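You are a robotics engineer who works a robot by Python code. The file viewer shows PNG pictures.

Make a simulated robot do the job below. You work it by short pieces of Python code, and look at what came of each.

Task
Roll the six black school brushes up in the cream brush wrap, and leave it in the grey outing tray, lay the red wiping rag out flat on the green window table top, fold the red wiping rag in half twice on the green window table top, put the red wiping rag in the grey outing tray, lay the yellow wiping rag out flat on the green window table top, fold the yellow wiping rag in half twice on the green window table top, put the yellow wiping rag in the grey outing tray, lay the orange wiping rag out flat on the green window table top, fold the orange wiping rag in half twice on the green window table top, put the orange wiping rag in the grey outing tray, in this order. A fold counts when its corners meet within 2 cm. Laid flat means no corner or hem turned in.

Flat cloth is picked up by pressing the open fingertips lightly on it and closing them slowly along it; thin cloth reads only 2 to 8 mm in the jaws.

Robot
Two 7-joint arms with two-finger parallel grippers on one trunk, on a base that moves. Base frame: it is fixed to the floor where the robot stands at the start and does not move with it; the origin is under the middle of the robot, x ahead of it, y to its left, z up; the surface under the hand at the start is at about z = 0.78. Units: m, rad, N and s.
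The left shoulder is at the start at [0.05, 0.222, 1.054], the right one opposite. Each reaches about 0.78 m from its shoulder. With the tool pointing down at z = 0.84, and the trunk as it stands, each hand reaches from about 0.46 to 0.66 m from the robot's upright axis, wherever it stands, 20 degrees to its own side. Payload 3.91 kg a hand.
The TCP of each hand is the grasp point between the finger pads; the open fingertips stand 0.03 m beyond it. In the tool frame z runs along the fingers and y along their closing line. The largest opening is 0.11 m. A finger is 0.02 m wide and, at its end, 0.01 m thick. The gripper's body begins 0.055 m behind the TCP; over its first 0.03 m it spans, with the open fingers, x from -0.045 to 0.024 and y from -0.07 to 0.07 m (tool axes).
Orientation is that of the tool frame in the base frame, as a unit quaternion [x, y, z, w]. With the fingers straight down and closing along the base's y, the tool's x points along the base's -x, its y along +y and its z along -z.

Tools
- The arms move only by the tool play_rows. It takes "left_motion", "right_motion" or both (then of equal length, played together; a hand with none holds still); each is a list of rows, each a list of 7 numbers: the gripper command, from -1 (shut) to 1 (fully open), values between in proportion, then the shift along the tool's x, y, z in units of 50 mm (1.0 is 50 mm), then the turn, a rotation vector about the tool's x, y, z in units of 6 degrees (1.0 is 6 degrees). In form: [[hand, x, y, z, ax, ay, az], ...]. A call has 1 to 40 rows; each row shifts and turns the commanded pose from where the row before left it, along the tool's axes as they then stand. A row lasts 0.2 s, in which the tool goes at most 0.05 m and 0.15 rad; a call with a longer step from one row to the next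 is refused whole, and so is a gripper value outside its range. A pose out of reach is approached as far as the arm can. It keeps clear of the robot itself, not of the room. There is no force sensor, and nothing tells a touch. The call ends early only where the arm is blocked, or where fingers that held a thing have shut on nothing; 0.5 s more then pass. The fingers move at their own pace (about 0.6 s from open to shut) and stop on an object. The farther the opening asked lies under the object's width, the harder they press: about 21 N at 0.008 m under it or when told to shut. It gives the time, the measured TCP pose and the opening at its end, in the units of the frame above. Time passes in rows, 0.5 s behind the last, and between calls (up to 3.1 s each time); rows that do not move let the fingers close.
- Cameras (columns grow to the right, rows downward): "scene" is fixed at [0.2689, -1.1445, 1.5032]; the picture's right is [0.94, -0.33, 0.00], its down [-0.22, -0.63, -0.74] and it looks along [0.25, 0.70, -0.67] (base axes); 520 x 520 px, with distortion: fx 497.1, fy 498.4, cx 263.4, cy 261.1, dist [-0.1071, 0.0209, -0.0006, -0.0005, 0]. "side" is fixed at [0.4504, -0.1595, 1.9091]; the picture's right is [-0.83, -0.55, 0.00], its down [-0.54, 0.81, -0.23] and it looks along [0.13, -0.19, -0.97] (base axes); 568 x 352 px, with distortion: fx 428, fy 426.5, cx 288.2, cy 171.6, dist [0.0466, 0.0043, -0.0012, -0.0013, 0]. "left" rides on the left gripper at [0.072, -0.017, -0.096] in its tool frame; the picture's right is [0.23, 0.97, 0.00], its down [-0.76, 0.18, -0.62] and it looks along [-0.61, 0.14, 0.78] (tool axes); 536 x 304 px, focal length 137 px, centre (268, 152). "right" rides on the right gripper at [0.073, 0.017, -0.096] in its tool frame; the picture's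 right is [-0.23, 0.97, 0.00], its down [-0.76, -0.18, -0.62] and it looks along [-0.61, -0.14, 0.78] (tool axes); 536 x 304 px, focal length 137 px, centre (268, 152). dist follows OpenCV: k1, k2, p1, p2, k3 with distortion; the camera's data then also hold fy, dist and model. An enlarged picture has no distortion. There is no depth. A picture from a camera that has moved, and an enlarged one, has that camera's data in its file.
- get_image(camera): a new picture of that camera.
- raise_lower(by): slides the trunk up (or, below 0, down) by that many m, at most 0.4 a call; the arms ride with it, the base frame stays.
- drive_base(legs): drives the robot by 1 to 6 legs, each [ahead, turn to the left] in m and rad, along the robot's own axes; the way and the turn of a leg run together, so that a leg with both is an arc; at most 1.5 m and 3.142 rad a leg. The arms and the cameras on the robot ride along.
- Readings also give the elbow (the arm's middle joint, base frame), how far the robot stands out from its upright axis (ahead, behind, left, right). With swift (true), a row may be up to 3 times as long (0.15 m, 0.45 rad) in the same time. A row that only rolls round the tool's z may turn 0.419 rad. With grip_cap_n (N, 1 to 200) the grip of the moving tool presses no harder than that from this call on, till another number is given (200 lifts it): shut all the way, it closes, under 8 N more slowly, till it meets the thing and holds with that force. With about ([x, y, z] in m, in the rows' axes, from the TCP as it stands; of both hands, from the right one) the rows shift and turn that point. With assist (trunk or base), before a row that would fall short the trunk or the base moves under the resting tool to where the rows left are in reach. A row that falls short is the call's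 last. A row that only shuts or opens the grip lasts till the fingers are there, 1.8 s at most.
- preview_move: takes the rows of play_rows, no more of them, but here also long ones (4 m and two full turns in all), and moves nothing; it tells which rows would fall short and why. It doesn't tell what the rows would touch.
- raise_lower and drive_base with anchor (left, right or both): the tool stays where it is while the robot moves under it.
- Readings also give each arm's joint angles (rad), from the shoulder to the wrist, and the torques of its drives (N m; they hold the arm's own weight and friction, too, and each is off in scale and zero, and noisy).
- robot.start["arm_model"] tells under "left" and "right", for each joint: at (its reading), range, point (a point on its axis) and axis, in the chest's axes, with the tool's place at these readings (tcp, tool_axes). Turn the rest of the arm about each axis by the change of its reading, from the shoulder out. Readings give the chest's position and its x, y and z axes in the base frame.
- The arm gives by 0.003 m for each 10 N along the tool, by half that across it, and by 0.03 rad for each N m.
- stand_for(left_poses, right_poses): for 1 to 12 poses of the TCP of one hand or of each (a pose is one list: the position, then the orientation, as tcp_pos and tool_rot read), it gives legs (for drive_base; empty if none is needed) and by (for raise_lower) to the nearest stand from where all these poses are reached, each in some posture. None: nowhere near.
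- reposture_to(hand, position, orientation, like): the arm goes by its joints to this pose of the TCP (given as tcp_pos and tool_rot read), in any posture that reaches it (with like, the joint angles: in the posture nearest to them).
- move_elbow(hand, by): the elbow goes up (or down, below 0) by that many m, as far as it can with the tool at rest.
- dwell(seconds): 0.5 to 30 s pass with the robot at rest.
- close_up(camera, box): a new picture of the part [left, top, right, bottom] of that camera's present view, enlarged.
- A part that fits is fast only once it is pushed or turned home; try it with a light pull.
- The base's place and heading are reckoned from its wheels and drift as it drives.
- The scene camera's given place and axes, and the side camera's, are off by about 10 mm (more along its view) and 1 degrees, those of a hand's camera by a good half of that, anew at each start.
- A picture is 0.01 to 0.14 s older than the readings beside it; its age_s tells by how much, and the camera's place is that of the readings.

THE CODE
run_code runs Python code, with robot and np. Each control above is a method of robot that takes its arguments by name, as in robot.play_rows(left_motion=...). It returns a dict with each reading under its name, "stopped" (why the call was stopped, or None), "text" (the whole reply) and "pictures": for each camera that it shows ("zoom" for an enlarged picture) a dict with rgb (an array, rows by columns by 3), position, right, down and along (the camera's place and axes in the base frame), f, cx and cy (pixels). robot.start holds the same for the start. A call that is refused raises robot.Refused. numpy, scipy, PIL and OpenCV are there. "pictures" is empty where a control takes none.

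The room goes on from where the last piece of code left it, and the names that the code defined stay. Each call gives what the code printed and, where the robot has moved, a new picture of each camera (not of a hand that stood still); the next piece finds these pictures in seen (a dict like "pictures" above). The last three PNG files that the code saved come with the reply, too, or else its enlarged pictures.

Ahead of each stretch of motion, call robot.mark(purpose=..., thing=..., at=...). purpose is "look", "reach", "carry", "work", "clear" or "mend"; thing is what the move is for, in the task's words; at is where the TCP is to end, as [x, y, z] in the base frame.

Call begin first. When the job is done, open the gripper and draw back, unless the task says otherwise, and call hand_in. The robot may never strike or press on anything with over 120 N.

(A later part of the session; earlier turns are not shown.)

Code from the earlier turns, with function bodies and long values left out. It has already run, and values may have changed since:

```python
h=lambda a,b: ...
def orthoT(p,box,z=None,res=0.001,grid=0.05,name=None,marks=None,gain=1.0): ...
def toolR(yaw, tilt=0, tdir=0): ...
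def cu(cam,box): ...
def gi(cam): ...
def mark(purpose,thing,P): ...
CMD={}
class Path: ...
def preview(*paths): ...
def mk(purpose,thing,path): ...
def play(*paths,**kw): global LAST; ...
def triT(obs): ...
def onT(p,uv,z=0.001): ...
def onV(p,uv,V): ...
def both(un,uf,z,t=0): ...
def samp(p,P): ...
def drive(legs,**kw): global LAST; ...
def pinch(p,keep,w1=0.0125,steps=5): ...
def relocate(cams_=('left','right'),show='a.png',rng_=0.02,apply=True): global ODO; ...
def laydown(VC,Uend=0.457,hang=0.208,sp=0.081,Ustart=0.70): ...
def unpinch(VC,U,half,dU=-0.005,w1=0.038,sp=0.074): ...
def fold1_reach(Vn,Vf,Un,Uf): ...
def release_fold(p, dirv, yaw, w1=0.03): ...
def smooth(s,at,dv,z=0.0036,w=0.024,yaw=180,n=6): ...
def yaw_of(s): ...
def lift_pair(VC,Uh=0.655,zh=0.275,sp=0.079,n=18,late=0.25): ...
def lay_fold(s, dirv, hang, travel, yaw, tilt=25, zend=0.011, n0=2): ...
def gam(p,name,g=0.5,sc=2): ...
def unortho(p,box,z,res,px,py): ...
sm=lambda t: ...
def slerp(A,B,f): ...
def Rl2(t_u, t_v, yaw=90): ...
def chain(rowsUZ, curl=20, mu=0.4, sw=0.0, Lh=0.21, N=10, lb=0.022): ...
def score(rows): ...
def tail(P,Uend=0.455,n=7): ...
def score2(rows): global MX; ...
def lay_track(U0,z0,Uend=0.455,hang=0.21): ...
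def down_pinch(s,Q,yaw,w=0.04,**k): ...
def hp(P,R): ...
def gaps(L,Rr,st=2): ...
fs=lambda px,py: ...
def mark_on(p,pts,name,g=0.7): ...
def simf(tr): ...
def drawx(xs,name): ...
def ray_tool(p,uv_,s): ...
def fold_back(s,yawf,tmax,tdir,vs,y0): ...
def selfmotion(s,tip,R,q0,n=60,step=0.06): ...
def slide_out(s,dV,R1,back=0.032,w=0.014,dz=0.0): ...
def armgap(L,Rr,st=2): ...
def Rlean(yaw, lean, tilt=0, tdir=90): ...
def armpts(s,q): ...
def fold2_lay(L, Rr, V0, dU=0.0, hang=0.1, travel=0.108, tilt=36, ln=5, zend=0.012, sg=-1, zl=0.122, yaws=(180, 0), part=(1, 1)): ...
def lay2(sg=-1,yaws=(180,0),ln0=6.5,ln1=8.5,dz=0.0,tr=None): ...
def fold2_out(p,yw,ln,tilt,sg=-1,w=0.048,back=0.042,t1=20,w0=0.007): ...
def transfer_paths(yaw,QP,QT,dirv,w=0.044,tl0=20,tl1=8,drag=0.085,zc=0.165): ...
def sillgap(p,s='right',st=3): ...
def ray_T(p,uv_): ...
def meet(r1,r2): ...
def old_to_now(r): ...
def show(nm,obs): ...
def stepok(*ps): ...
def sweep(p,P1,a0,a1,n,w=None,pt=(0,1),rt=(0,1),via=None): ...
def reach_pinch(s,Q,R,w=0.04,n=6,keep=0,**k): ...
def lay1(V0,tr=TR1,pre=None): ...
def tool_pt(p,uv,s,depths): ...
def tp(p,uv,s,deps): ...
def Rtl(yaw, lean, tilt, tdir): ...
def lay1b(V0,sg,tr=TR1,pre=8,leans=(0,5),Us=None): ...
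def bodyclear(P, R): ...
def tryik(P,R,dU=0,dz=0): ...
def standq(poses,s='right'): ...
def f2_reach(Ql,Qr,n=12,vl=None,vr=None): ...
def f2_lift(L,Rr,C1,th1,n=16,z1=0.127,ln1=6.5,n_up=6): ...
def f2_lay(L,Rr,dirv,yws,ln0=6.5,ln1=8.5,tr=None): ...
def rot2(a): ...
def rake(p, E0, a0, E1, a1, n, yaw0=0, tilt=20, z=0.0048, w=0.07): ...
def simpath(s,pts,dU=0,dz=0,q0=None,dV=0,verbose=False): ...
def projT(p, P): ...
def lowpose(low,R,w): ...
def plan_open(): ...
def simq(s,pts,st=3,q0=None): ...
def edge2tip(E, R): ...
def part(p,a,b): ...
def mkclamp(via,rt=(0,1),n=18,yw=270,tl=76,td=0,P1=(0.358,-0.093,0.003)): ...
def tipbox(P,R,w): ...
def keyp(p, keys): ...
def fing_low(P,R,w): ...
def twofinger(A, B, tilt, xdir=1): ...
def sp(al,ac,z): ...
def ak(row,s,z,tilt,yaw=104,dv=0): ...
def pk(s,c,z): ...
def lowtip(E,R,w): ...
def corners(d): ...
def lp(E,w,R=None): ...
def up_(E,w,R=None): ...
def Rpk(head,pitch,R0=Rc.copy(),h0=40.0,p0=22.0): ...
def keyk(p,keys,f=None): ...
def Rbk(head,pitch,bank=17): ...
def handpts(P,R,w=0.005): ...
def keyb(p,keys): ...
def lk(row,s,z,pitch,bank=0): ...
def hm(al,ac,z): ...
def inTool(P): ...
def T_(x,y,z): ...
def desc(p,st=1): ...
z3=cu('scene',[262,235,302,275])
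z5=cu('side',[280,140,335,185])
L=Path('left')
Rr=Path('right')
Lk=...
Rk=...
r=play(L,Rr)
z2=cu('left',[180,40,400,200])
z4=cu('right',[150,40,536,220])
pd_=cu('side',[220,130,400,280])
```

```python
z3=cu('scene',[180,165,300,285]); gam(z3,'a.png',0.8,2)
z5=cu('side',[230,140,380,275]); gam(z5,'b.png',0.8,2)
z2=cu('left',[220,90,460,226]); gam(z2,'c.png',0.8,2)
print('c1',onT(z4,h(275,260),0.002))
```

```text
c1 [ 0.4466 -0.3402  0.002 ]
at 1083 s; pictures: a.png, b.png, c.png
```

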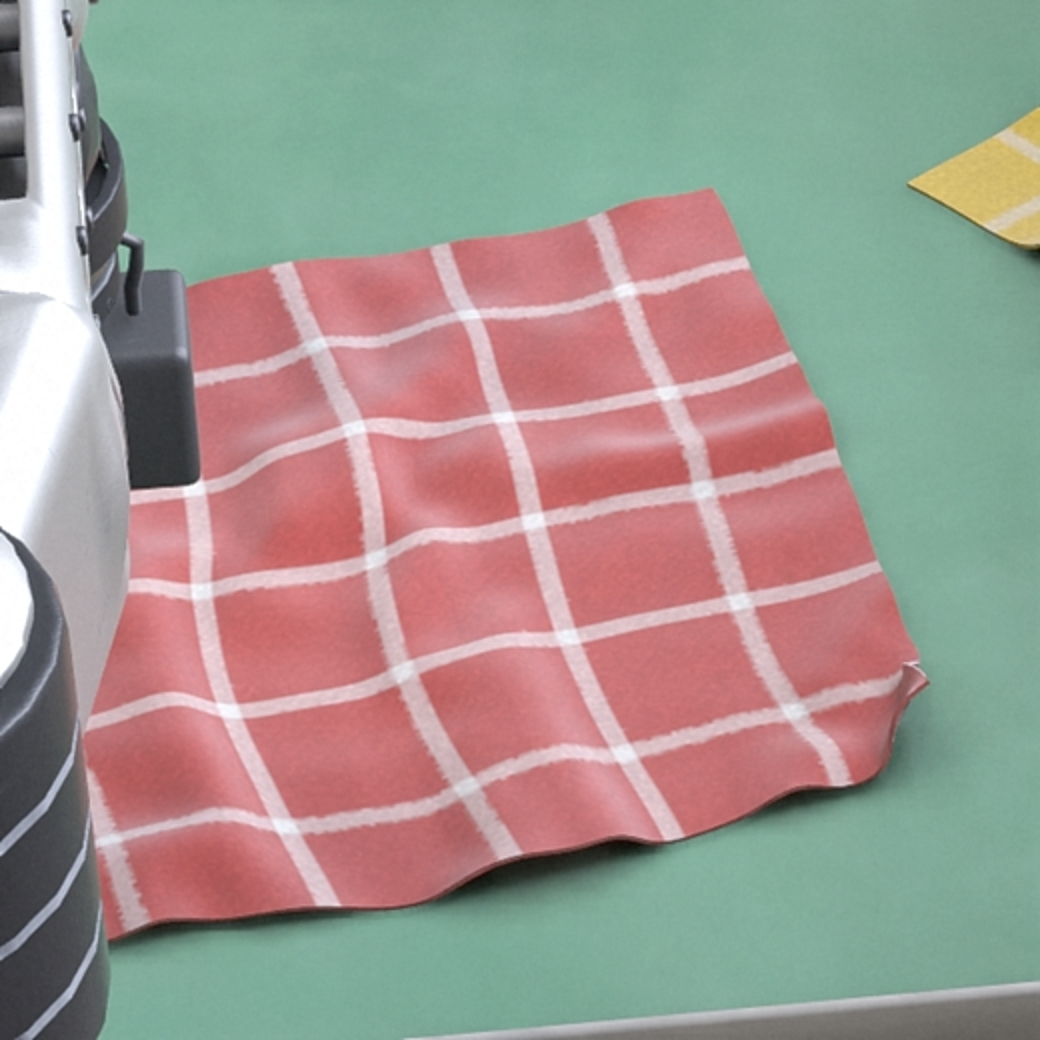

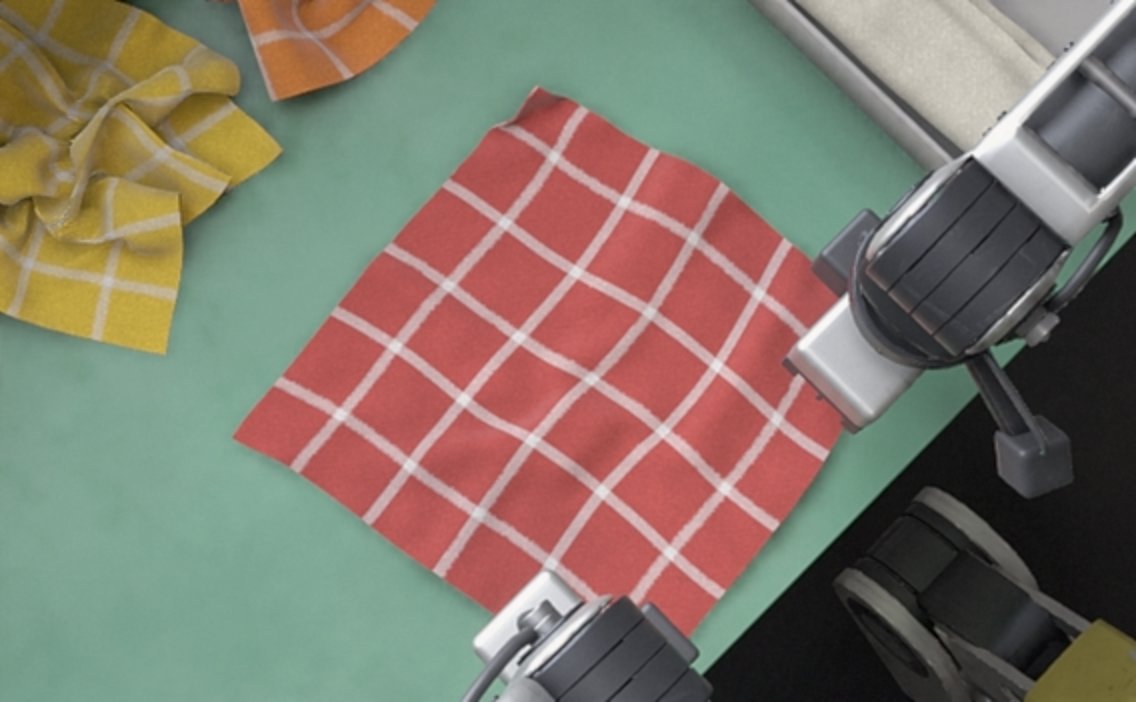

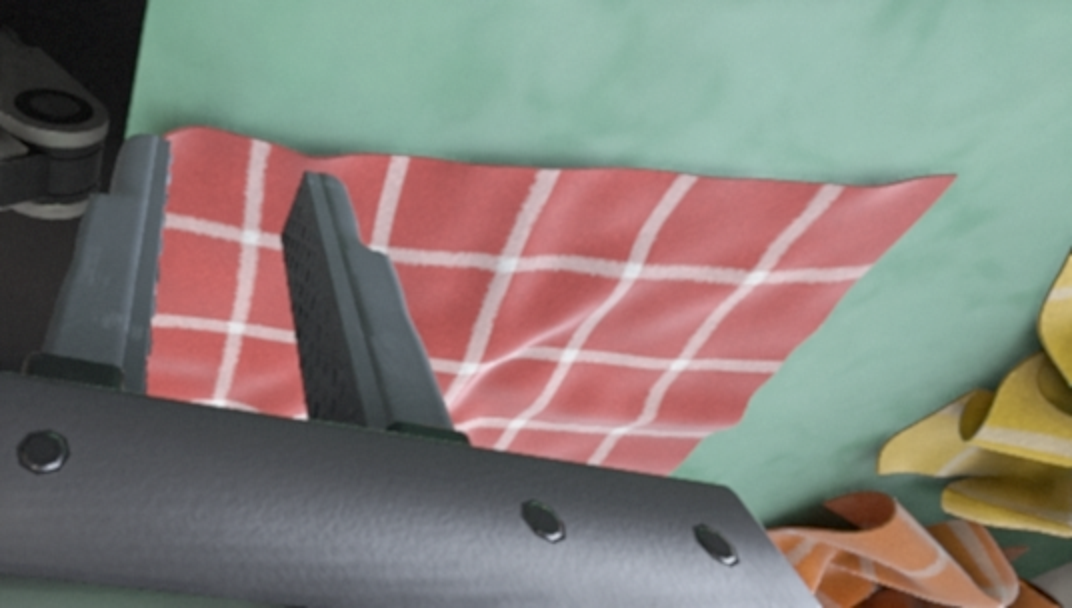

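```python
pairs={'c4':((928,683),(537,87)),'c3':((712,188),(233,437)),
'f1':((625,290),(342,414)),'f2':((668,393),(398,346)),'f3':((704,490),(449,286)),'f4':((740,602),(505,224)),'f5':((793,711),(554,157)),
'g1':((468,315),(410,465)),'g2':((503,417),(464,398)),'g3':((534,521),(520,338)),'g4':((568,637),(576,272)),'g5':((626,755),(625,202)),
'h1':((317,345),(480,515)),'h2':((357,428),(533,439)),'h3':((376,560),(592,378)),'h4':((404,672),(651,312)),'h5':((463,790),(694,238)),
'i2':((196,492),(602,491)),'i3':((202,592),(664,432)),'i4':((230,711),(717,365)),'i5':((285,827),(760,293))}
for k,(a,b) in pairs.items():
    X,e=triT([(z3,h(*a)),(z5,h(*b))]); print(k,np.round(X,4),np.round(e*1000,1))
```

```text
c4 [ 0.6667 -0.2923  0.0213] [0.3 0.3]
c3 [ 0.6448 -0.0571  0.0011] [0.5 0.5]
f1 [ 0.6149 -0.1049  0.0035] [0.5 0.5]
f2 [ 0.621  -0.1494  0.0021] [0.8 0.8]
f3 [ 0.6256 -0.1898  0.0014] [0.7 0.7]
f4 [ 0.6292 -0.2335  0.0003] [0.6 0.6]
f5 [ 0.6368 -0.2766  0.0015] [0.3 0.3]
g1 [ 0.5719 -0.1121  0.0044] [0.3 0.3]
g2 [ 0.5776 -0.1553  0.0029] [0. 0.]
g3 [ 0.5809 -0.1974  0.0018] [0.7 0.7]
g4 [ 0.5853 -0.2423  0.001 ] [0.3 0.3]
g5 [ 0.5945 -0.2867  0.0008] [0.6 0.6]
h1 [ 0.5302 -0.1203  0.0042] [1. 1.]
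h2 [ 0.5385 -0.1654  0.0108] [0.6 0.6]
h3 [ 0.5401 -0.2095  0.0031] [0.3 0.3]
h4 [ 0.5436 -0.2549  0.005 ] [0.5 0.5]
h5 [ 0.5551 -0.2983  0.0047] [0.2 0.2]
i2 [ 0.496  -0.1734  0.0002] [0.5 0.5]
i3 [ 0.4957 -0.2167  0.0031] [0.8 0.8]
i4 [ 0.5009 -0.2606  0.0019] [0.4 0.4]
i5 [ 0.5119 -0.3031  0.0019] [0.4 0.4]
at 1083 s; pictures: none, as the robot has not moved
```

```python
d=np.array([np.cos(np.radians(-25)),np.sin(np.radians(-25)),0]); K=np.array([0.661,-0.288,0])
C=K-0.0135*d
Rr=Path('right'); L=Path('left')
keyp(Rr,[(0,*CMD['right'][0],180,0,0,0.038),(8,0.59,-0.30,0.05,105,0,0,0.012),(14,C[0],C[1],0.022,65,0,0,0.003)])
Rq=toolR(65,0,0)
Rr.add(C+[0,0,0.008],Rq,0.003).add(C+[0,0,0.0028],Rq,0.003).add(C+[0,0,0.0028],Rq,0.003)
for w in (0.013,0.018,0.023):
    Rr.add(C+d*(w-0.003)/2+[0,0,0.0028],Rq,w)
Rr.add(C+d*0.010+[0,0,0.0018],Rq,0.023).wait(4)
Rr.add(C+d*0.010+[0,0,0.012],Rq,0.023).add(C+d*0.008+[0,0.004,0.035],Rq,0.028)
keyp(L,[(0,*CMD['left'][0],90,2,180,0.03),(5,0.436,-0.115,0.055,110,0,0,0.035),(20,0.447,-0.2205,0.04,189,0,0,0.04)])
L.wait(len(Rr.pts)-len(L.pts))
print(len(L.pts),stepok(L,Rr)); r=preview(L,Rr); print(r['text'][:300]); armgap(L,Rr)
```

```text
max step 0.187 0.024
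28 False
27 rows: every row is in reach
every row is in reach
(0, 108, (0.13)) (2, 92, (0.16)) (4, 73, (0.16)) (6, 81, (0.17)) (8, 78, (0.16)) (10, 98, (0.16)) (12, 114, (0.16)) (14, 120, (0.16)) (16, 111, (0.13)) (18, 107, (0.13)) (20, 106, (0.12)) (22, 106, (0.12)) (24, 106, (0.12)) (26, 105, (0.12)) (27, 101, (0.12))
[ 2.18  0.03 -2.12  2.03  2.01 -0.9   1.81] [ 1.64  0.36 -1.73  1.37 -1.48  1.45 -0.13]
at 1083 s; pictures: scene, side
```

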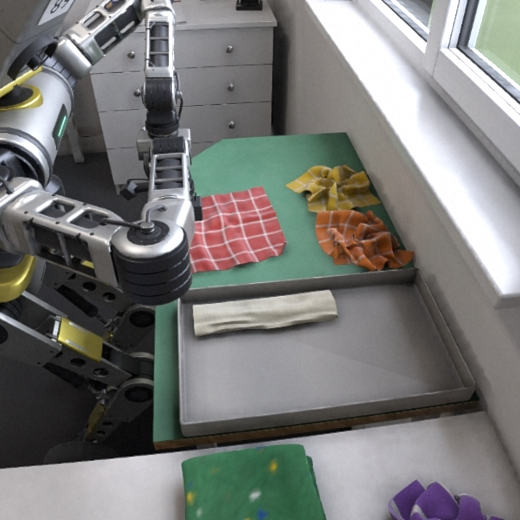

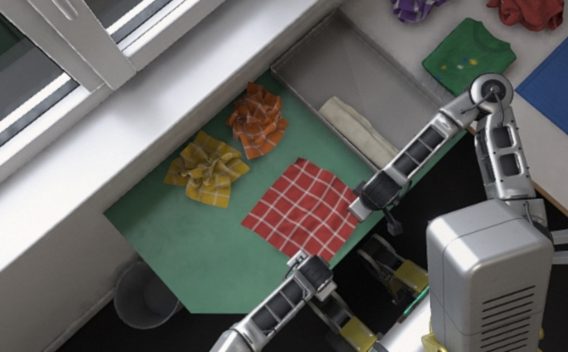

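```python
Rr=Path('right'); L=Path('left')
keyp(Rr,[(0,*CMD['right'][0],180,0,0,0.038),(10,0.58,-0.30,0.05,112,0,0,0.012),(19,C[0],C[1],0.022,65,0,0,0.003)])
Rr.add(C+[0,0,0.008],Rq,0.003).add(C+[0,0,0.0028],Rq,0.003).add(C+[0,0,0.0028],Rq,0.003)
for w in (0.013,0.018,0.023):
    Rr.add(C+d*(w-0.003)/2+[0,0,0.0028],Rq,w)
Rr.add(C+d*0.010+[0,0,0.0018],Rq,0.023).wait(4)
Rr.add(C+d*0.010+[0,0,0.012],Rq,0.023).add(C+d*0.008+[0,0.004,0.035],Rq,0.028)
keyp(L,[(0,*CMD['left'][0],90,2,180,0.03),(7,0.436,-0.115,0.055,112,0,0,0.035),(24,0.447,-0.2205,0.04,189,0,0,0.04)])
L.wait(len(Rr.pts)-len(L.pts))
assert stepok(L,Rr); r=preview(L,Rr); assert 'every row' in r['text']
mark('work','red wiping rag',C)
r=play(L,Rr)
z3=cu('scene',[180,165,300,285]); gam(z3,'a.png',0.8,2)
z4=cu('right',[150,20,400,162]); gam(z4,'b.png',0.8,2)
z2=cu('left',[150,40,400,182]); gam(z2,'c.png',0.8,2)
```

```text
max step 0.132 0.024
32 rows: every row is in reach
left tip [ 0.4456 -0.2196  0.0404] err mm [-1.4  0.9  0.4] rot err [-0.2  0.1 -0. ] w 0.0387 q [ 2.2   0.03 -2.14  2.04  2.03 -0.88  1.8 ] tq [9.07, 2.78, 3.81, -2.09]
right tip [ 0.6543 -0.2811  0.0346] err mm [-1.8  0.6 -0.4] rot err [-0.1 -0.1 -0. ] w 0.0276 q [ 1.64  0.36 -1.73  1.38 -1.48  1.45 -0.12] tq [15.0, 0.44, 6.14, -0.26]
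at 1090 s; pictures: scene, right, left, side, a.png, b.png, c.png
```

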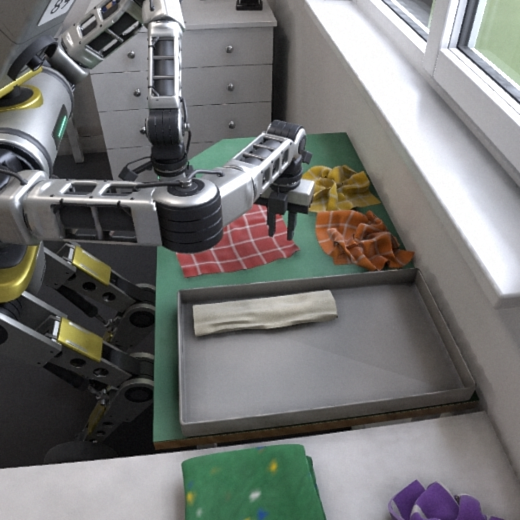

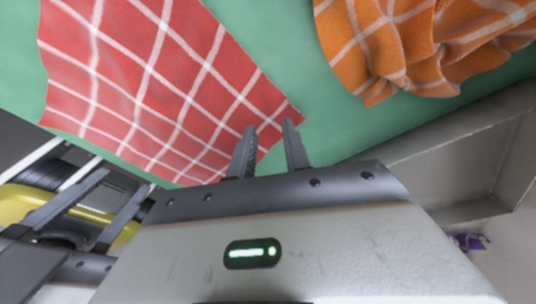

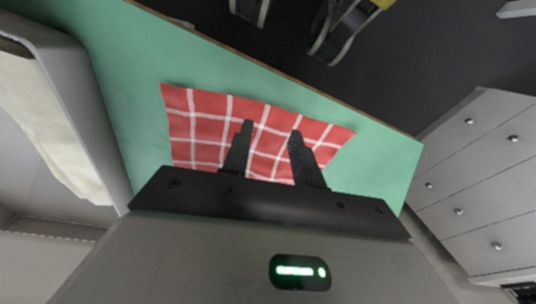

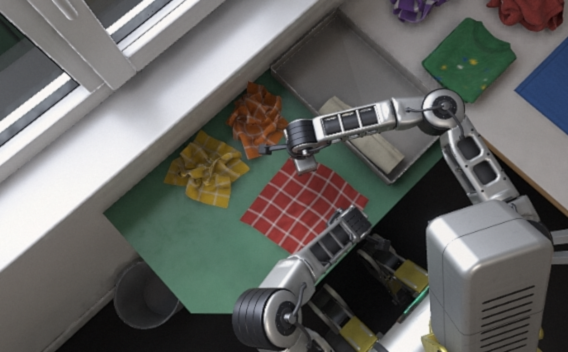

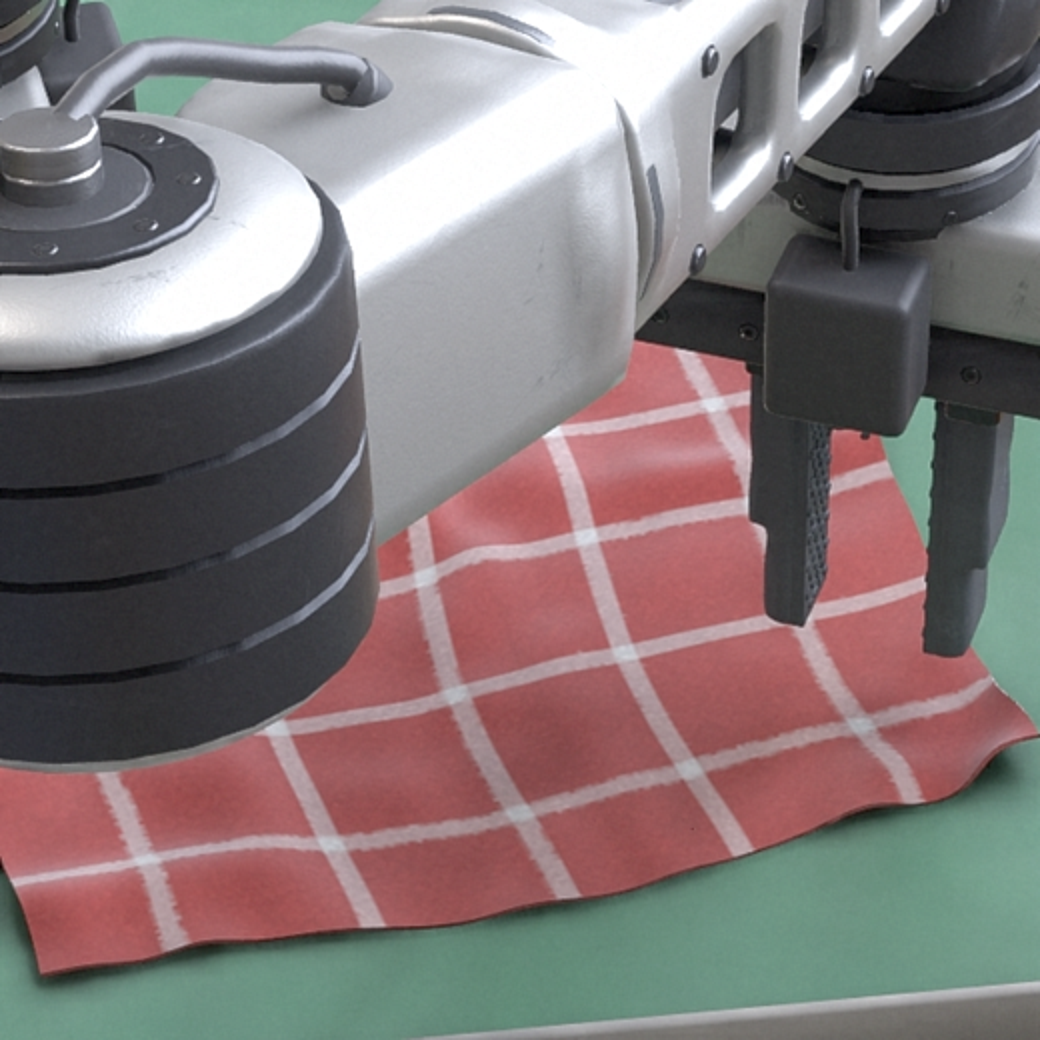

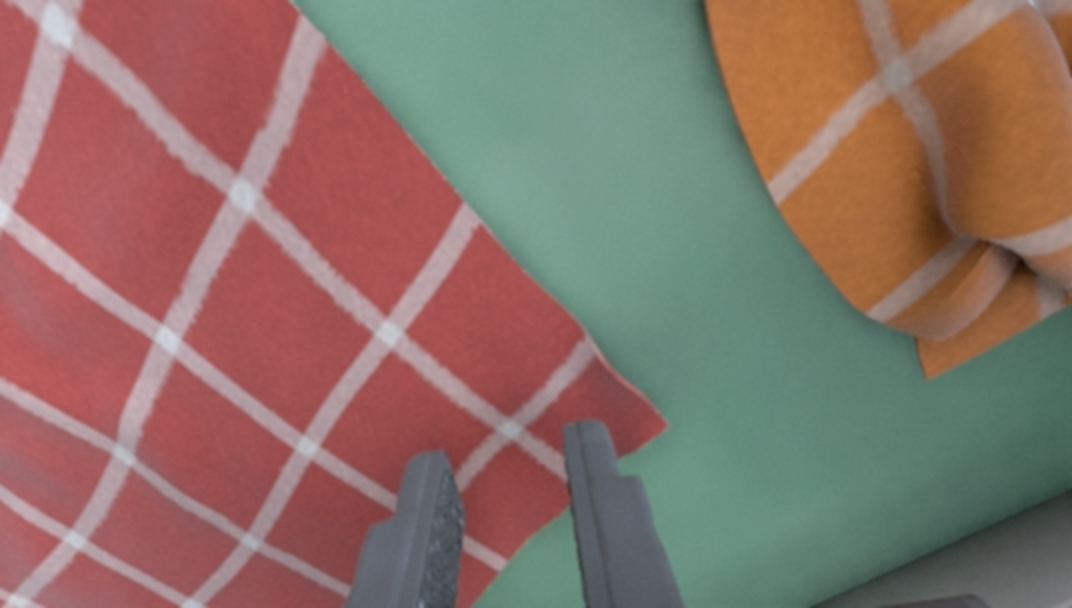

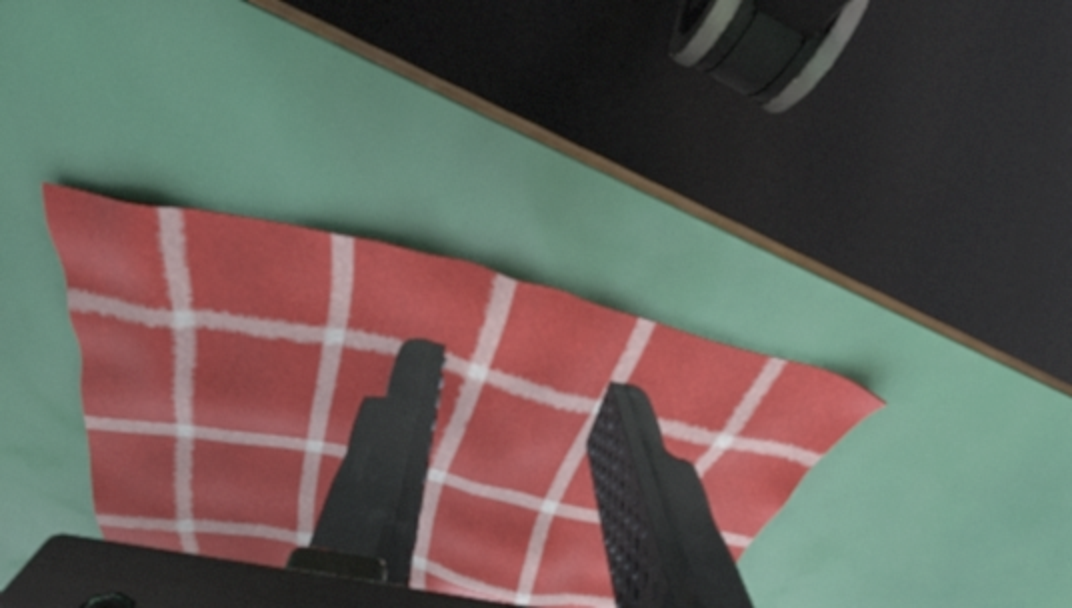

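```python
near=[(42,183),(172,208),(343,236),(507,277),(646,319),(779,359),(887,404)]
N=np.array([onT(z2,h(*u),0.002) for u in near]); print(np.round(N,4)); print(np.round(np.linalg.norm(np.diff(N,axis=0),axis=1),4))
print('x3',onT(z2,h(478,371),0.002))
z6=cu('side',[230,140,380,275]); gam(z6,'a.png',0.8,2)
pr=gi('right'); z7=cu('right',[20,0,330,175]); gam(z7,'b.png',0.8,2)
far=[(668,425),(591,345),(471,215),(314,28)]
F=np.array([onT(z4,h(*u),0.002) for u in far]); print(np.round(F,4)); print(np.round(np.linalg.norm(np.diff(F,axis=0),axis=1),4))
print('x3f',onT(z4,h(243,193),0.002))
orthoT(z6,(0.38,0.76,-0.40,-0.02),name='c.png',res=0.0005)
z8=cu('scene',[270,225,310,265]); 
```

```text
[[ 0.4551 -0.3485  0.002 ]
 [ 0.4486 -0.317   0.002 ]
 [ 0.4382 -0.2735  0.002 ]
 [ 0.4314 -0.2279  0.002 ]
 [ 0.4271 -0.1849  0.002 ]
 [ 0.4225 -0.1399  0.002 ]
 [ 0.422  -0.0966  0.002 ]]
[0.0321 0.0447 0.0461 0.0432 0.0452 0.0433]
x3 [ 0.4624 -0.2249  0.002 ]
[[ 0.6891 -0.3121  0.002 ]
 [ 0.6837 -0.2779  0.002 ]
 [ 0.6776 -0.2337  0.002 ]
 [ 0.6735 -0.1879  0.002 ]]
[0.0347 0.0446 0.046 ]
x3f [ 0.6376 -0.1968  0.002 ]
at 1090 s; pictures: a.png, b.png, c.png
```

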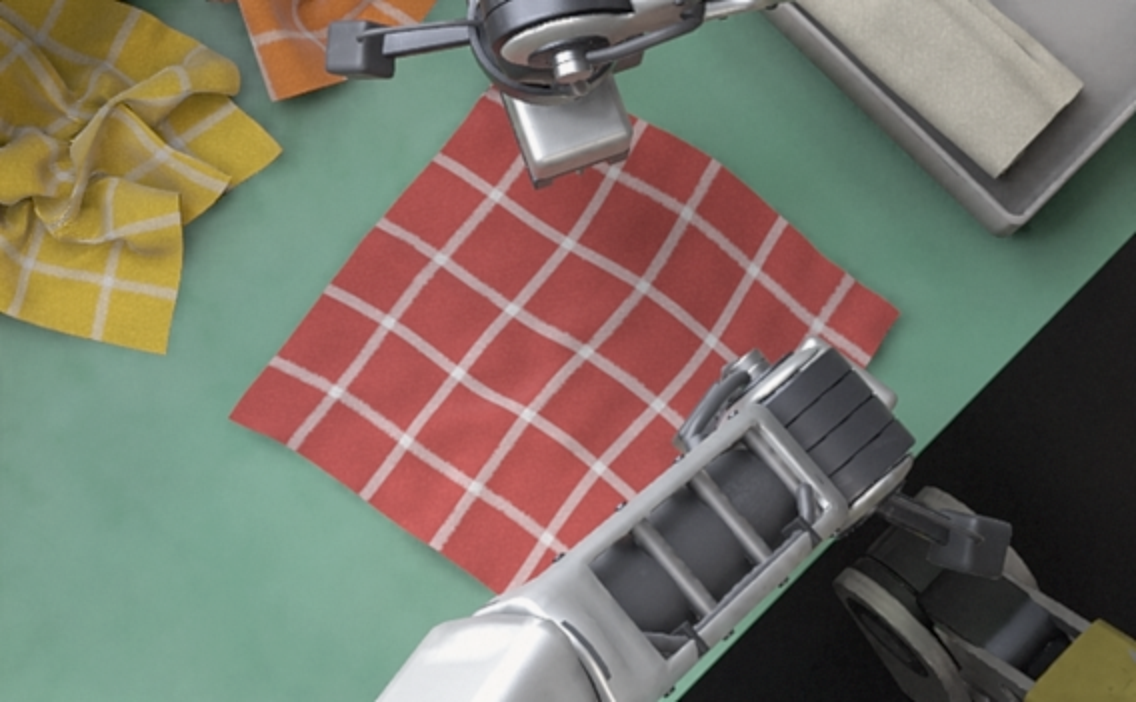

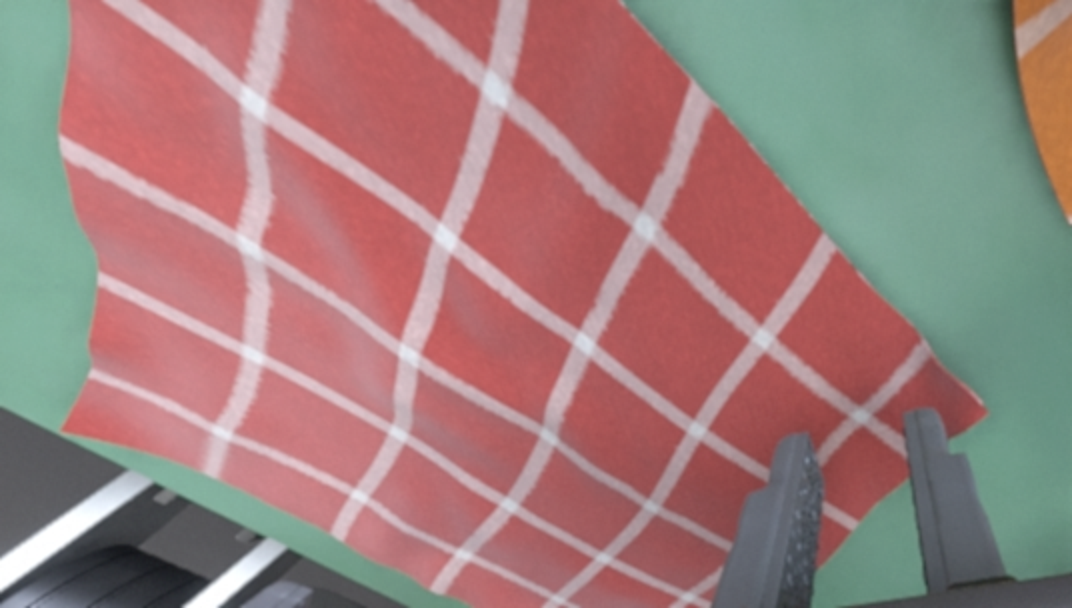

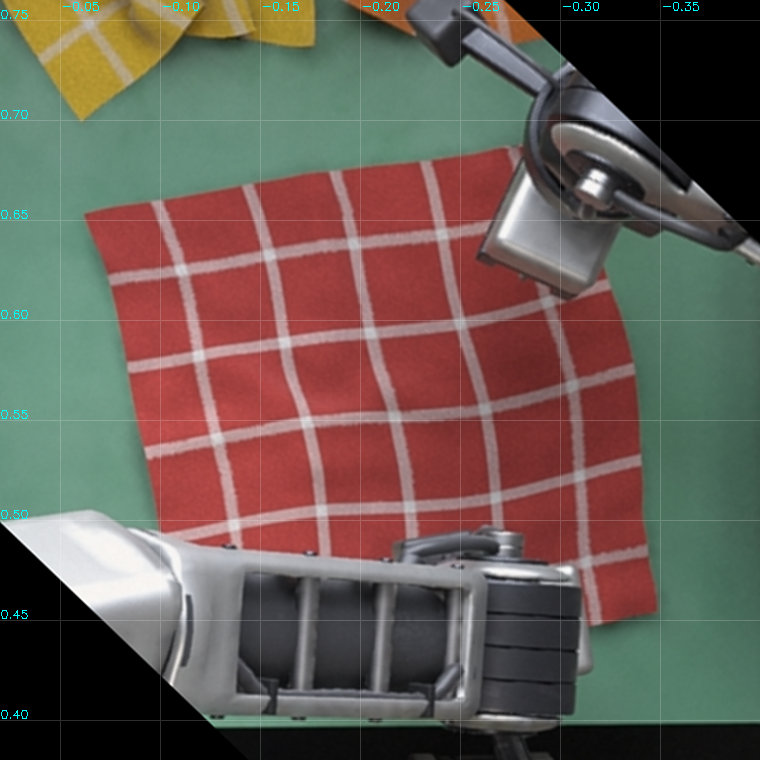

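```python
Ql=np.array([0.457+0.0012,-0.2227-0.0007,0.0]); Qr=np.array([0.6477+0.0015,-0.1916-0.0005,0.0])
L=reach_pinch('left',Ql,toolR(186,0,0),n=11); Rr=reach_pinch('right',Qr,toolR(10,0,0),n=11)
desc(Rr); print(len(L.pts),stepok(L,Rr))
sv={s:CMD[s] for s in CMD}
try:
    CMD['left']=(np.array([0.458,-0.328,0.147]),toolR(180,0,0),0.0); CMD['right']=(np.array([0.651,-0.328,0.147]),toolR(0,0,0),0.0)
    o=lay1b(-0.328,1)
    for p in o: desc(p,1); print()
finally:
    for s in sv: CMD[s]=sv[s]
```

```text
0 [ 0.656 -0.282  0.035] tilt 0 tdir 0 x [0.42 0.91 0.  ] w 0.028
1 [ 0.656 -0.277  0.034] tilt 0 tdir 0 x [0.47 0.88 0.  ] w 0.0291
2 [ 0.655 -0.27   0.032] tilt 0 tdir 0 x [0.53 0.85 0.  ] w 0.0302
3 [ 0.655 -0.262  0.029] tilt 0 tdir 0 x [0.6 0.8 0. ] w 0.0313
4 [ 0.654 -0.253  0.027] tilt 0 tdir 0 x [0.68 0.73 0.  ] w 0.0324
5 [ 0.653 -0.242  0.024] tilt 0 tdir 0 x [0.76 0.65 0.  ] w 0.0335
6 [ 0.652 -0.232  0.02 ] tilt 0 tdir 0 x [0.83 0.56 0.  ] w 0.0345
7 [ 0.651 -0.221  0.017] tilt 0 tdir 0 x [0.88 0.47 0.  ] w 0.0356
8 [ 0.651 -0.212  0.015] tilt 0 tdir 0 x [0.93 0.37 0.  ] w 0.0367
9 [ 0.65  -0.203  0.012] tilt 0 tdir 0 x [0.96 0.29 0.  ] w 0.0378
10 [ 0.65  -0.197  0.01 ] tilt 0 tdir 0 x [0.97 0.22 0.  ] w 0.0389
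11 [ 0.649 -0.192  0.009] tilt 0 tdir 0 x [0.98 0.17 0.  ] w 0.04
12 [ 0.649 -0.192  0.005] tilt 0 tdir 0 x [0.98 0.17 0.  ] w 0.04
13 [ 0.649 -0.192  0.   ] tilt 0 tdir 0 x [0.98 0.17 0.  ] w 0.04
14 [ 0.649 -0.192  0.   ] tilt 0 tdir 0 x [0.98 0.17 0.  ] w 0.04
15 [ 0.649 -0.192  0.   ] tilt 0 tdir 0 x [0.98 0.17 0.  ] w 0.0345
16 [ 0.649 -0.192  0.   ] tilt 0 tdir 0 x [0.98 0.17 0.  ] w 0.029
17 [ 0.649 -0.192  0.   ] tilt 0 tdir 0 x [0.98 0.17 0.  ] w 0.0235
18 [ 0.649 -0.192  0.   ] tilt 0 tdir 0 x [0.98 0.17 0.  ] w 0.018
19 [ 0.649 -0.192  0.   ] tilt 0 tdir 0 x [0.98 0.17 0.  ] w 0.0125
20 [ 0.649 -0.192  0.   ] tilt 0 tdir 0 x [0.98 0.17 0.  ] w 0.0
21 [ 0.649 -0.192  0.   ] tilt 0 tdir 0 x [0.98 0.17 0.  ] w 0.0
max step 0.114 0.011
22 True
0 [ 0.458 -0.328  0.147] tilt 0 tdir 0 x [-1.  0.  0.] w 0.0
1 [ 0.458 -0.328  0.146] tilt 0 tdir 0 x [-1.  0.  0.] w 0.0
2 [ 0.458 -0.328  0.145] tilt 0 tdir 0 x [-1.  0.  0.] w 0.0
3 [ 0.458 -0.328  0.144] tilt 0 tdir 0 x [-1.  0.  0.] w 0.0
4 [ 0.458 -0.328  0.142] tilt 0 tdir 0 x [-1.  0.  0.] w 0.0
5 [ 0.458 -0.328  0.14 ] tilt 0 tdir 0 x [-1.  0.  0.] w 0.0
6 [ 0.458 -0.328  0.139] tilt 0 tdir 0 x [-1.  0.  0.] w 0.0
7 [ 0.458 -0.328  0.138] tilt 0 tdir 0 x [-1.  0.  0.] w 0.0
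8 [ 0.458 -0.328  0.137] tilt 0 tdir 0 x [-1.  0.  0.] w 0.0
9 [ 0.458 -0.328  0.127] tilt 0 tdir 0 x [-1.  0.  0.] w 0
10 [ 0.458 -0.322  0.117] tilt 0 tdir 0 x [-1.  0.  0.] w 0
11 [ 0.458 -0.308  0.109] tilt 0 tdir 0 x [-1.  0.  0.] w 0
12 [ 0.458 -0.292  0.102] tilt 2 tdir -90 x [-1.  0. -0.] w 0
13 [ 0.458 -0.276  0.094] tilt 5 tdir -90 x [-1.  0. -0.] w 0
14 [ 0.458 -0.262  0.085] tilt 8 tdir -90 x [-1.  0. -0.] w 0
15 [ 0.458 -0.249  0.075] tilt 11 tdir -90 x [-1.  0. -0.] w 0
16 [ 0.458 -0.237  0.065] tilt 14 tdir -90 x [-1.  0. -0.] w 0
17 [ 0.458 -0.225  0.054] tilt 17 tdir -90 x [-1.  0. -0.] w 0
18 [ 0.458 -0.214  0.043] tilt 20 tdir -90 x [-1.  0. -0.] w 0
19 [ 0.458 -0.203  0.031] tilt 22 tdir -90 x [-1.  0. -0.] w 0
20 [ 0.458 -0.193  0.02 ] tilt 24 tdir -90 x [-1.  0. -0.] w 0
21 [ 0.458 -0.186  0.013] tilt 25 tdir -90 x [-1.  0. -0.] w 0
22 [ 0.458 -0.183  0.011] tilt 25 tdir -90 x [-1.  0. -0.] w 0

0 [ 0.651 -0.328  0.147] tilt 0 tdir 0 x [1. 0. 0.] w 0.0
1 [ 0.651 -0.328  0.146] tilt 0 tdir 0 x [1.   0.   0.01] w 0.0
2 [ 0.651 -0.328  0.145] tilt 1 tdir 0 x [1.   0.   0.02] w 0.0
3 [ 0.651 -0.328  0.144] tilt 2 tdir 0 x [1.   0.   0.03] w 0.0
4 [ 0.651 -0.328  0.142] tilt 2 tdir 0 x [1.   0.   0.04] w 0.0
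5 [ 0.651 -0.328  0.14 ] tilt 3 tdir 0 x [1.   0.   0.06] w 0.0
6 [ 0.651 -0.328  0.139] tilt 4 tdir 0 x [1.   0.   0.07] w 0.0
7 [ 0.651 -0.328  0.138] tilt 5 tdir 0 x [1.   0.   0.08] w 0.0
8 [ 0.651 -0.328  0.137] tilt 5 tdir 0 x [1.   0.   0.09] w 0.0
9 [ 0.651 -0.328  0.127] tilt 5 tdir 0 x [1.   0.   0.09] w 0
10 [ 0.651 -0.322  0.117] tilt 5 tdir 0 x [1.   0.   0.09] w 0
11 [ 0.651 -0.308  0.109] tilt 5 tdir 0 x [1.   0.   0.09] w 0
12 [ 0.651 -0.292  0.102] tilt 5 tdir -22 x [1.   0.   0.09] w 0
13 [ 0.651 -0.276  0.094] tilt 7 tdir -45 x [1.   0.01 0.09] w 0
14 [ 0.651 -0.262  0.085] tilt 9 tdir -58 x [1.   0.01 0.09] w 0
15 [ 0.651 -0.249  0.075] tilt 12 tdir -65 x [1.   0.02 0.09] w 0
16 [ 0.651 -0.237  0.065] tilt 15 tdir -70 x [1.   0.02 0.08] w 0
17 [ 0.651 -0.225  0.054] tilt 18 tdir -73 x [1.   0.03 0.08] w 0
18 [ 0.651 -0.214  0.043] tilt 21 tdir -76 x [1.   0.03 0.08] w 0
19 [ 0.651 -0.203  0.031] tilt 23 tdir -77 x [1.   0.03 0.08] w 0
20 [ 0.651 -0.193  0.02 ] tilt 24 tdir -78 x [1.   0.04 0.08] w 0
21 [ 0.651 -0.186  0.013] tilt 25 tdir -78 x [1.   0.04 0.08] w 0
22 [ 0.651 -0.183  0.011] tilt 25 tdir -78 x [1.   0.04 0.08] w 0
at 1090 s; pictures: none, as the robot has not moved
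```

```python
L.wait(1); Rr.wait(1)
r=preview(L,Rr); assert 'every row' in r['text']; armgap(L,Rr,6)
mk('reach','red wiping rag',Rr)
r=play(L,Rr)
z2=cu('left',[100,30,440,223]); gam(z2,'a.png',0.8,2)
z4=cu('right',[100,30,440,223]); gam(z4,'b.png',0.8,2)
```

```text
22 rows: every row is in reach
(0, 101, (0.18)) (6, 92, (0.25)) (12, 67, (0.22)) (18, 66, (0.21)) (22, 66, (0.21))
[ 2.11 -0.03 -2.21  1.97  1.95 -0.82  1.77] [ 1.58  0.09 -1.76  1.17 -1.49  1.4   0.91]
left tip [ 0.4567 -0.2231  0.0024] err mm [-1.5  0.3  2.4] rot err [-0.2 -0.1  0. ] w 0.0031 q [ 2.11 -0.02 -2.2   1.98  1.94 -0.82  1.78] tq [7.96, 1.88, 2.92, -1.2]
right tip [ 0.6482 -0.191   0.0027] err mm [-1.   1.1  2.7] rot err [ 0.2  0.  -0.1] w 0.0077 q [ 1.57  0.09 -1.75  1.18 -1.5   1.4   0.91] tq [12.38, -0.17, 4.29, 0.16]
at 1101 s; pictures: scene, right, left, side, a.png, b.png
```

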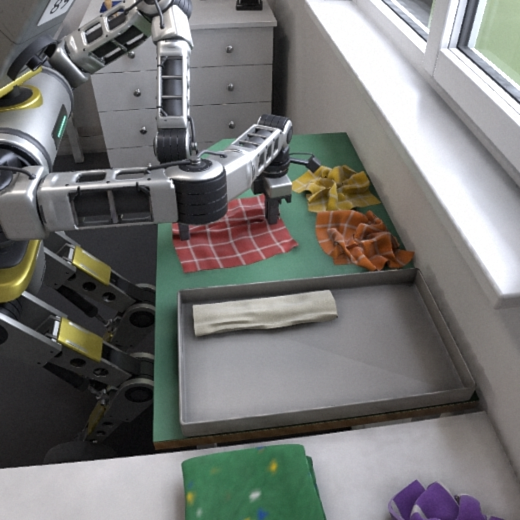

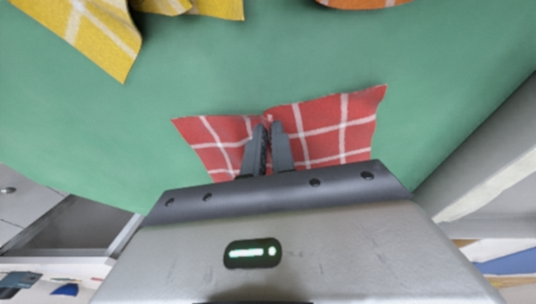

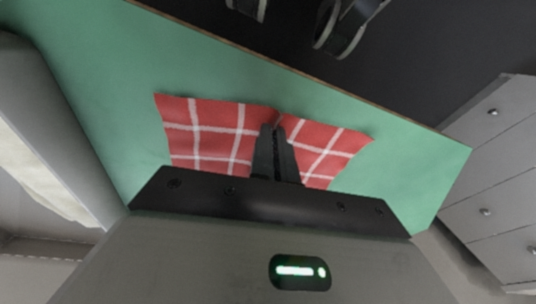

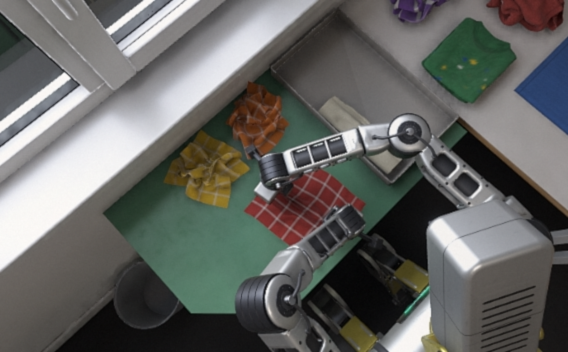

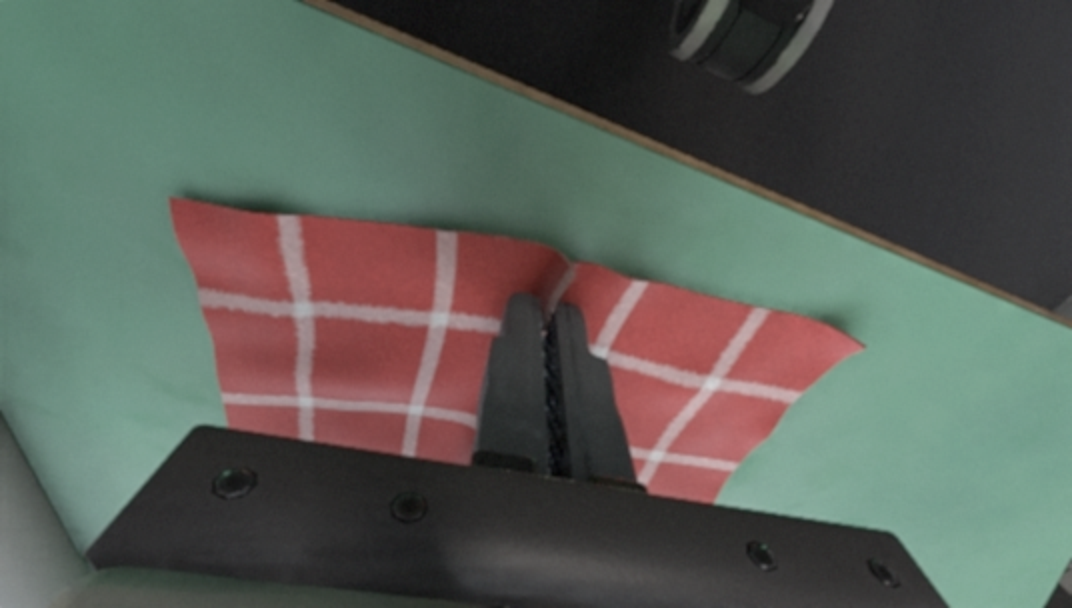

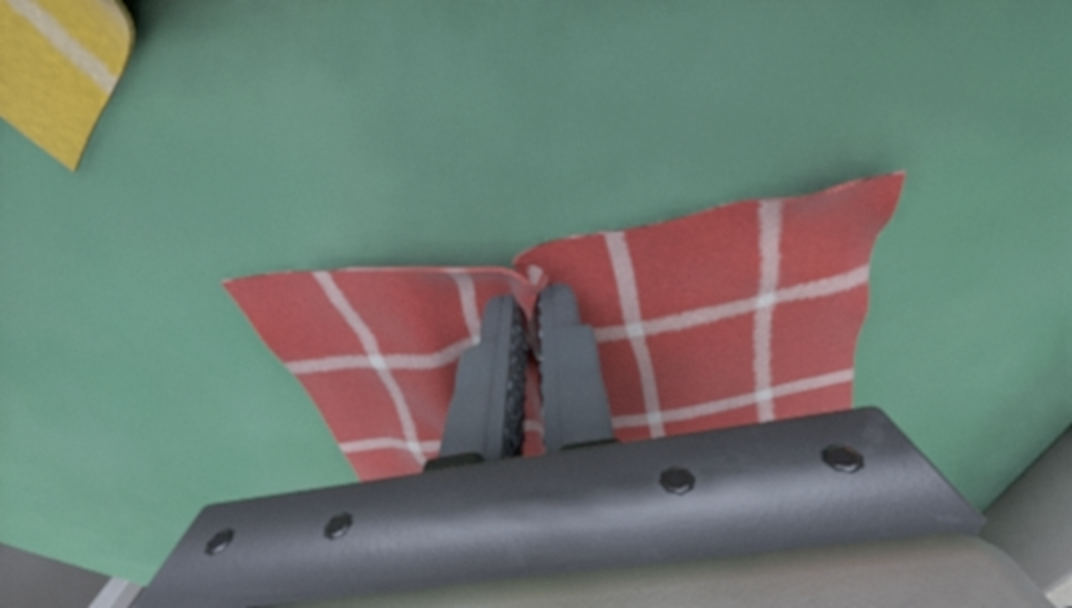

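```python
z4=cu('right',[228,95,308,150]); gam(z4,'a.png',0.7,2)
z3=cu('scene',[245,180,305,240]); gam(z3,'b.png',0.7,2)
z2=cu('left',[228,95,308,150]); gam(z2,'c.png',0.7,2)
```

```text
at 1101 s; pictures: a.png, b.png, c.png
```

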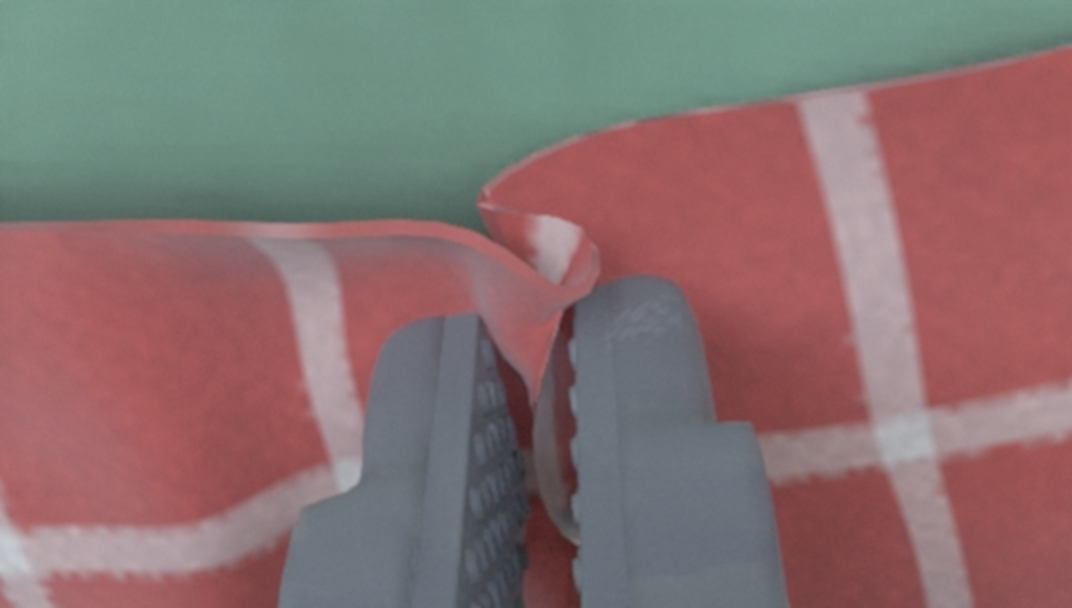

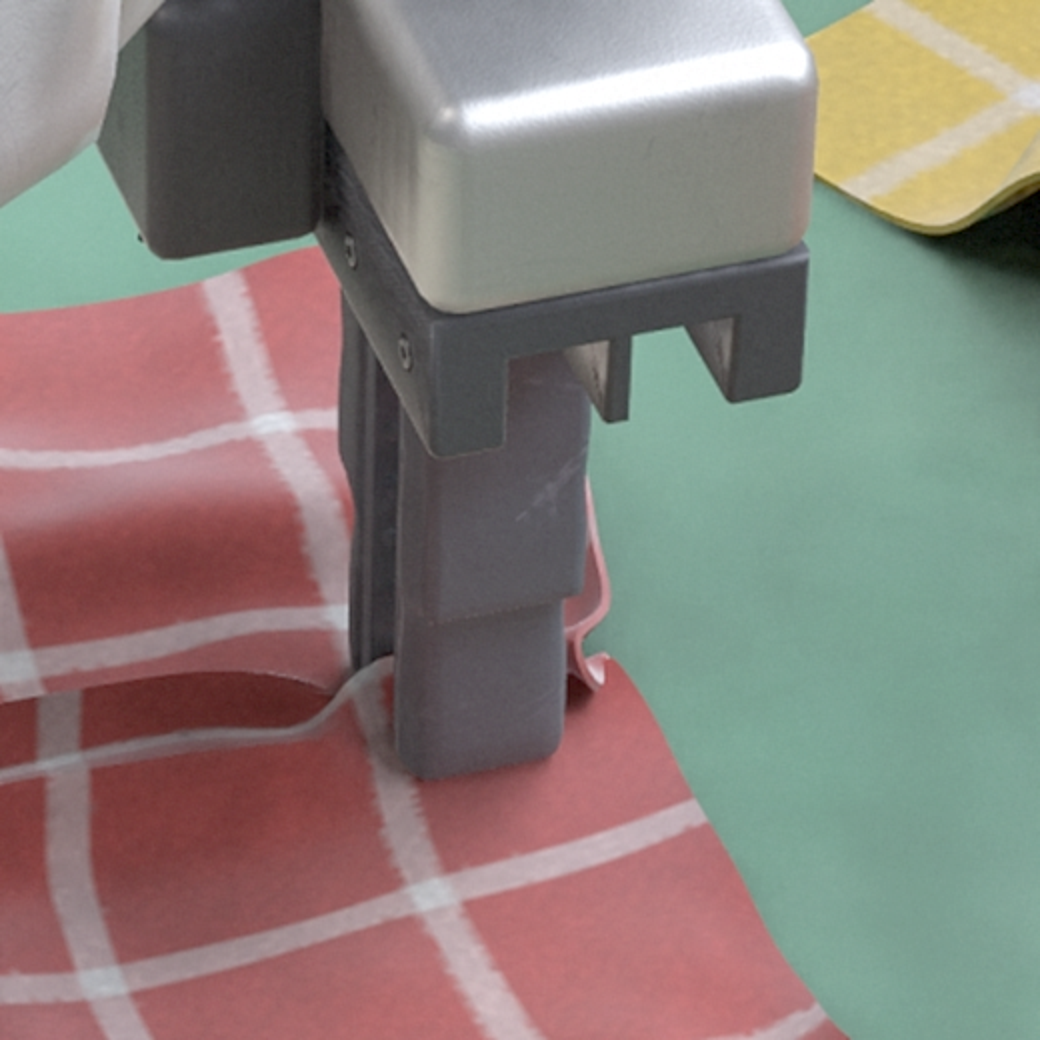

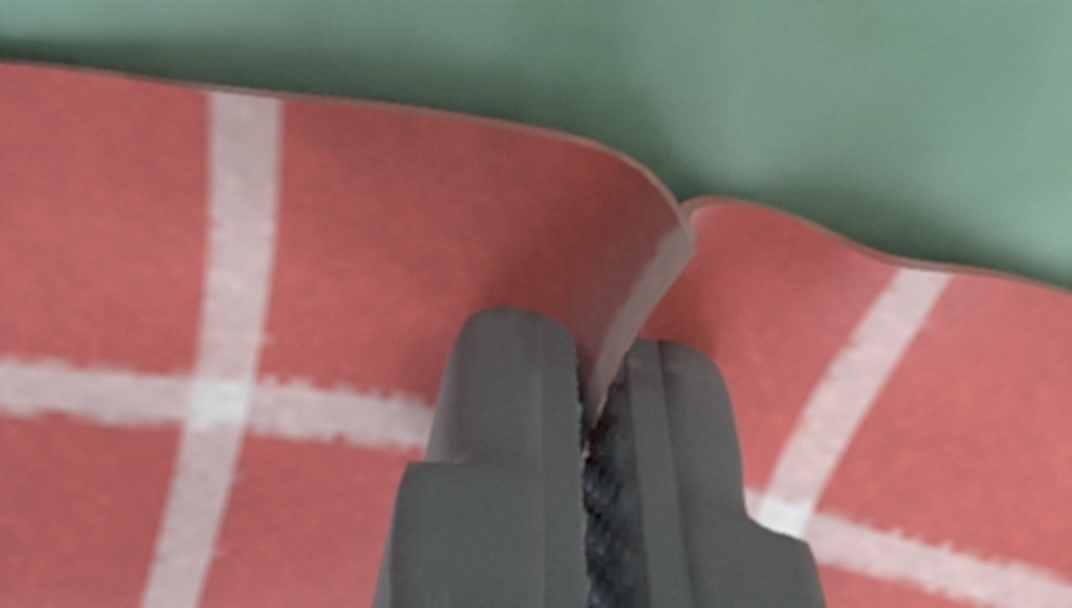

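```python
L=Path('left'); Rr=Path('right')
pl0=CMD['left'][0]; pr0=CMD['right'][0]
D=np.linalg.norm(pr0-pl0); print(D)
keyp(L,[(0,*pl0,186,0,0,0.0),(3,pl0[0],pl0[1],0.02,186,0,0,0.0),(9,pl0[0],pl0[1]-0.004,0.115,186,0,0,0.0),(14,0.458,-0.275,0.147,183,0,0,0.0),(20,0.458,-0.328,0.147,180,0,0,0.0)])
keyp(Rr,[(0,*pr0,10,0,0,0.0),(3,pr0[0],pr0[1],0.02,10,0,0,0.0),(9,pr0[0],pr0[1]-0.005,0.115,10,2,0,0.0),(14,0.651,-0.261,0.147,5,4,0,0.0),(20,0.458+D,-0.328,0.147,0,5,0,0.0)])
print(np.round([np.linalg.norm(a[0]-b[0]) for a,b in zip(L.pts,Rr.pts)],4))
assert stepok(L,Rr); r=preview(L,Rr); print(r['text'][:200]); armgap(L,Rr,4)
```

```text
0.19354764271362232
[0.1935 0.1935 0.1935 0.1935 0.1935 0.1935 0.1935 0.1935 0.1934 0.1934 0.1933 0.1933 0.1934 0.1935 0.1935 0.1935 0.1935 0.1935 0.1935 0.1935 0.1935]
max step 0.024 0.019
20 rows: every row is in reach
every row is in reach
(0, 66, (0.21)) (4, 66, (0.26)) (8, 62, (0.32)) (12, 61, (0.36)) (16, 60, (0.37)) (20, 58, (0.37))
[ 2.24 -0.17 -1.85  1.57  2.28 -1.24  1.52] [ 1.84  0.52 -1.65  1.51 -1.41  1.59  0.98]
at 1101 s; pictures: scene, side
```

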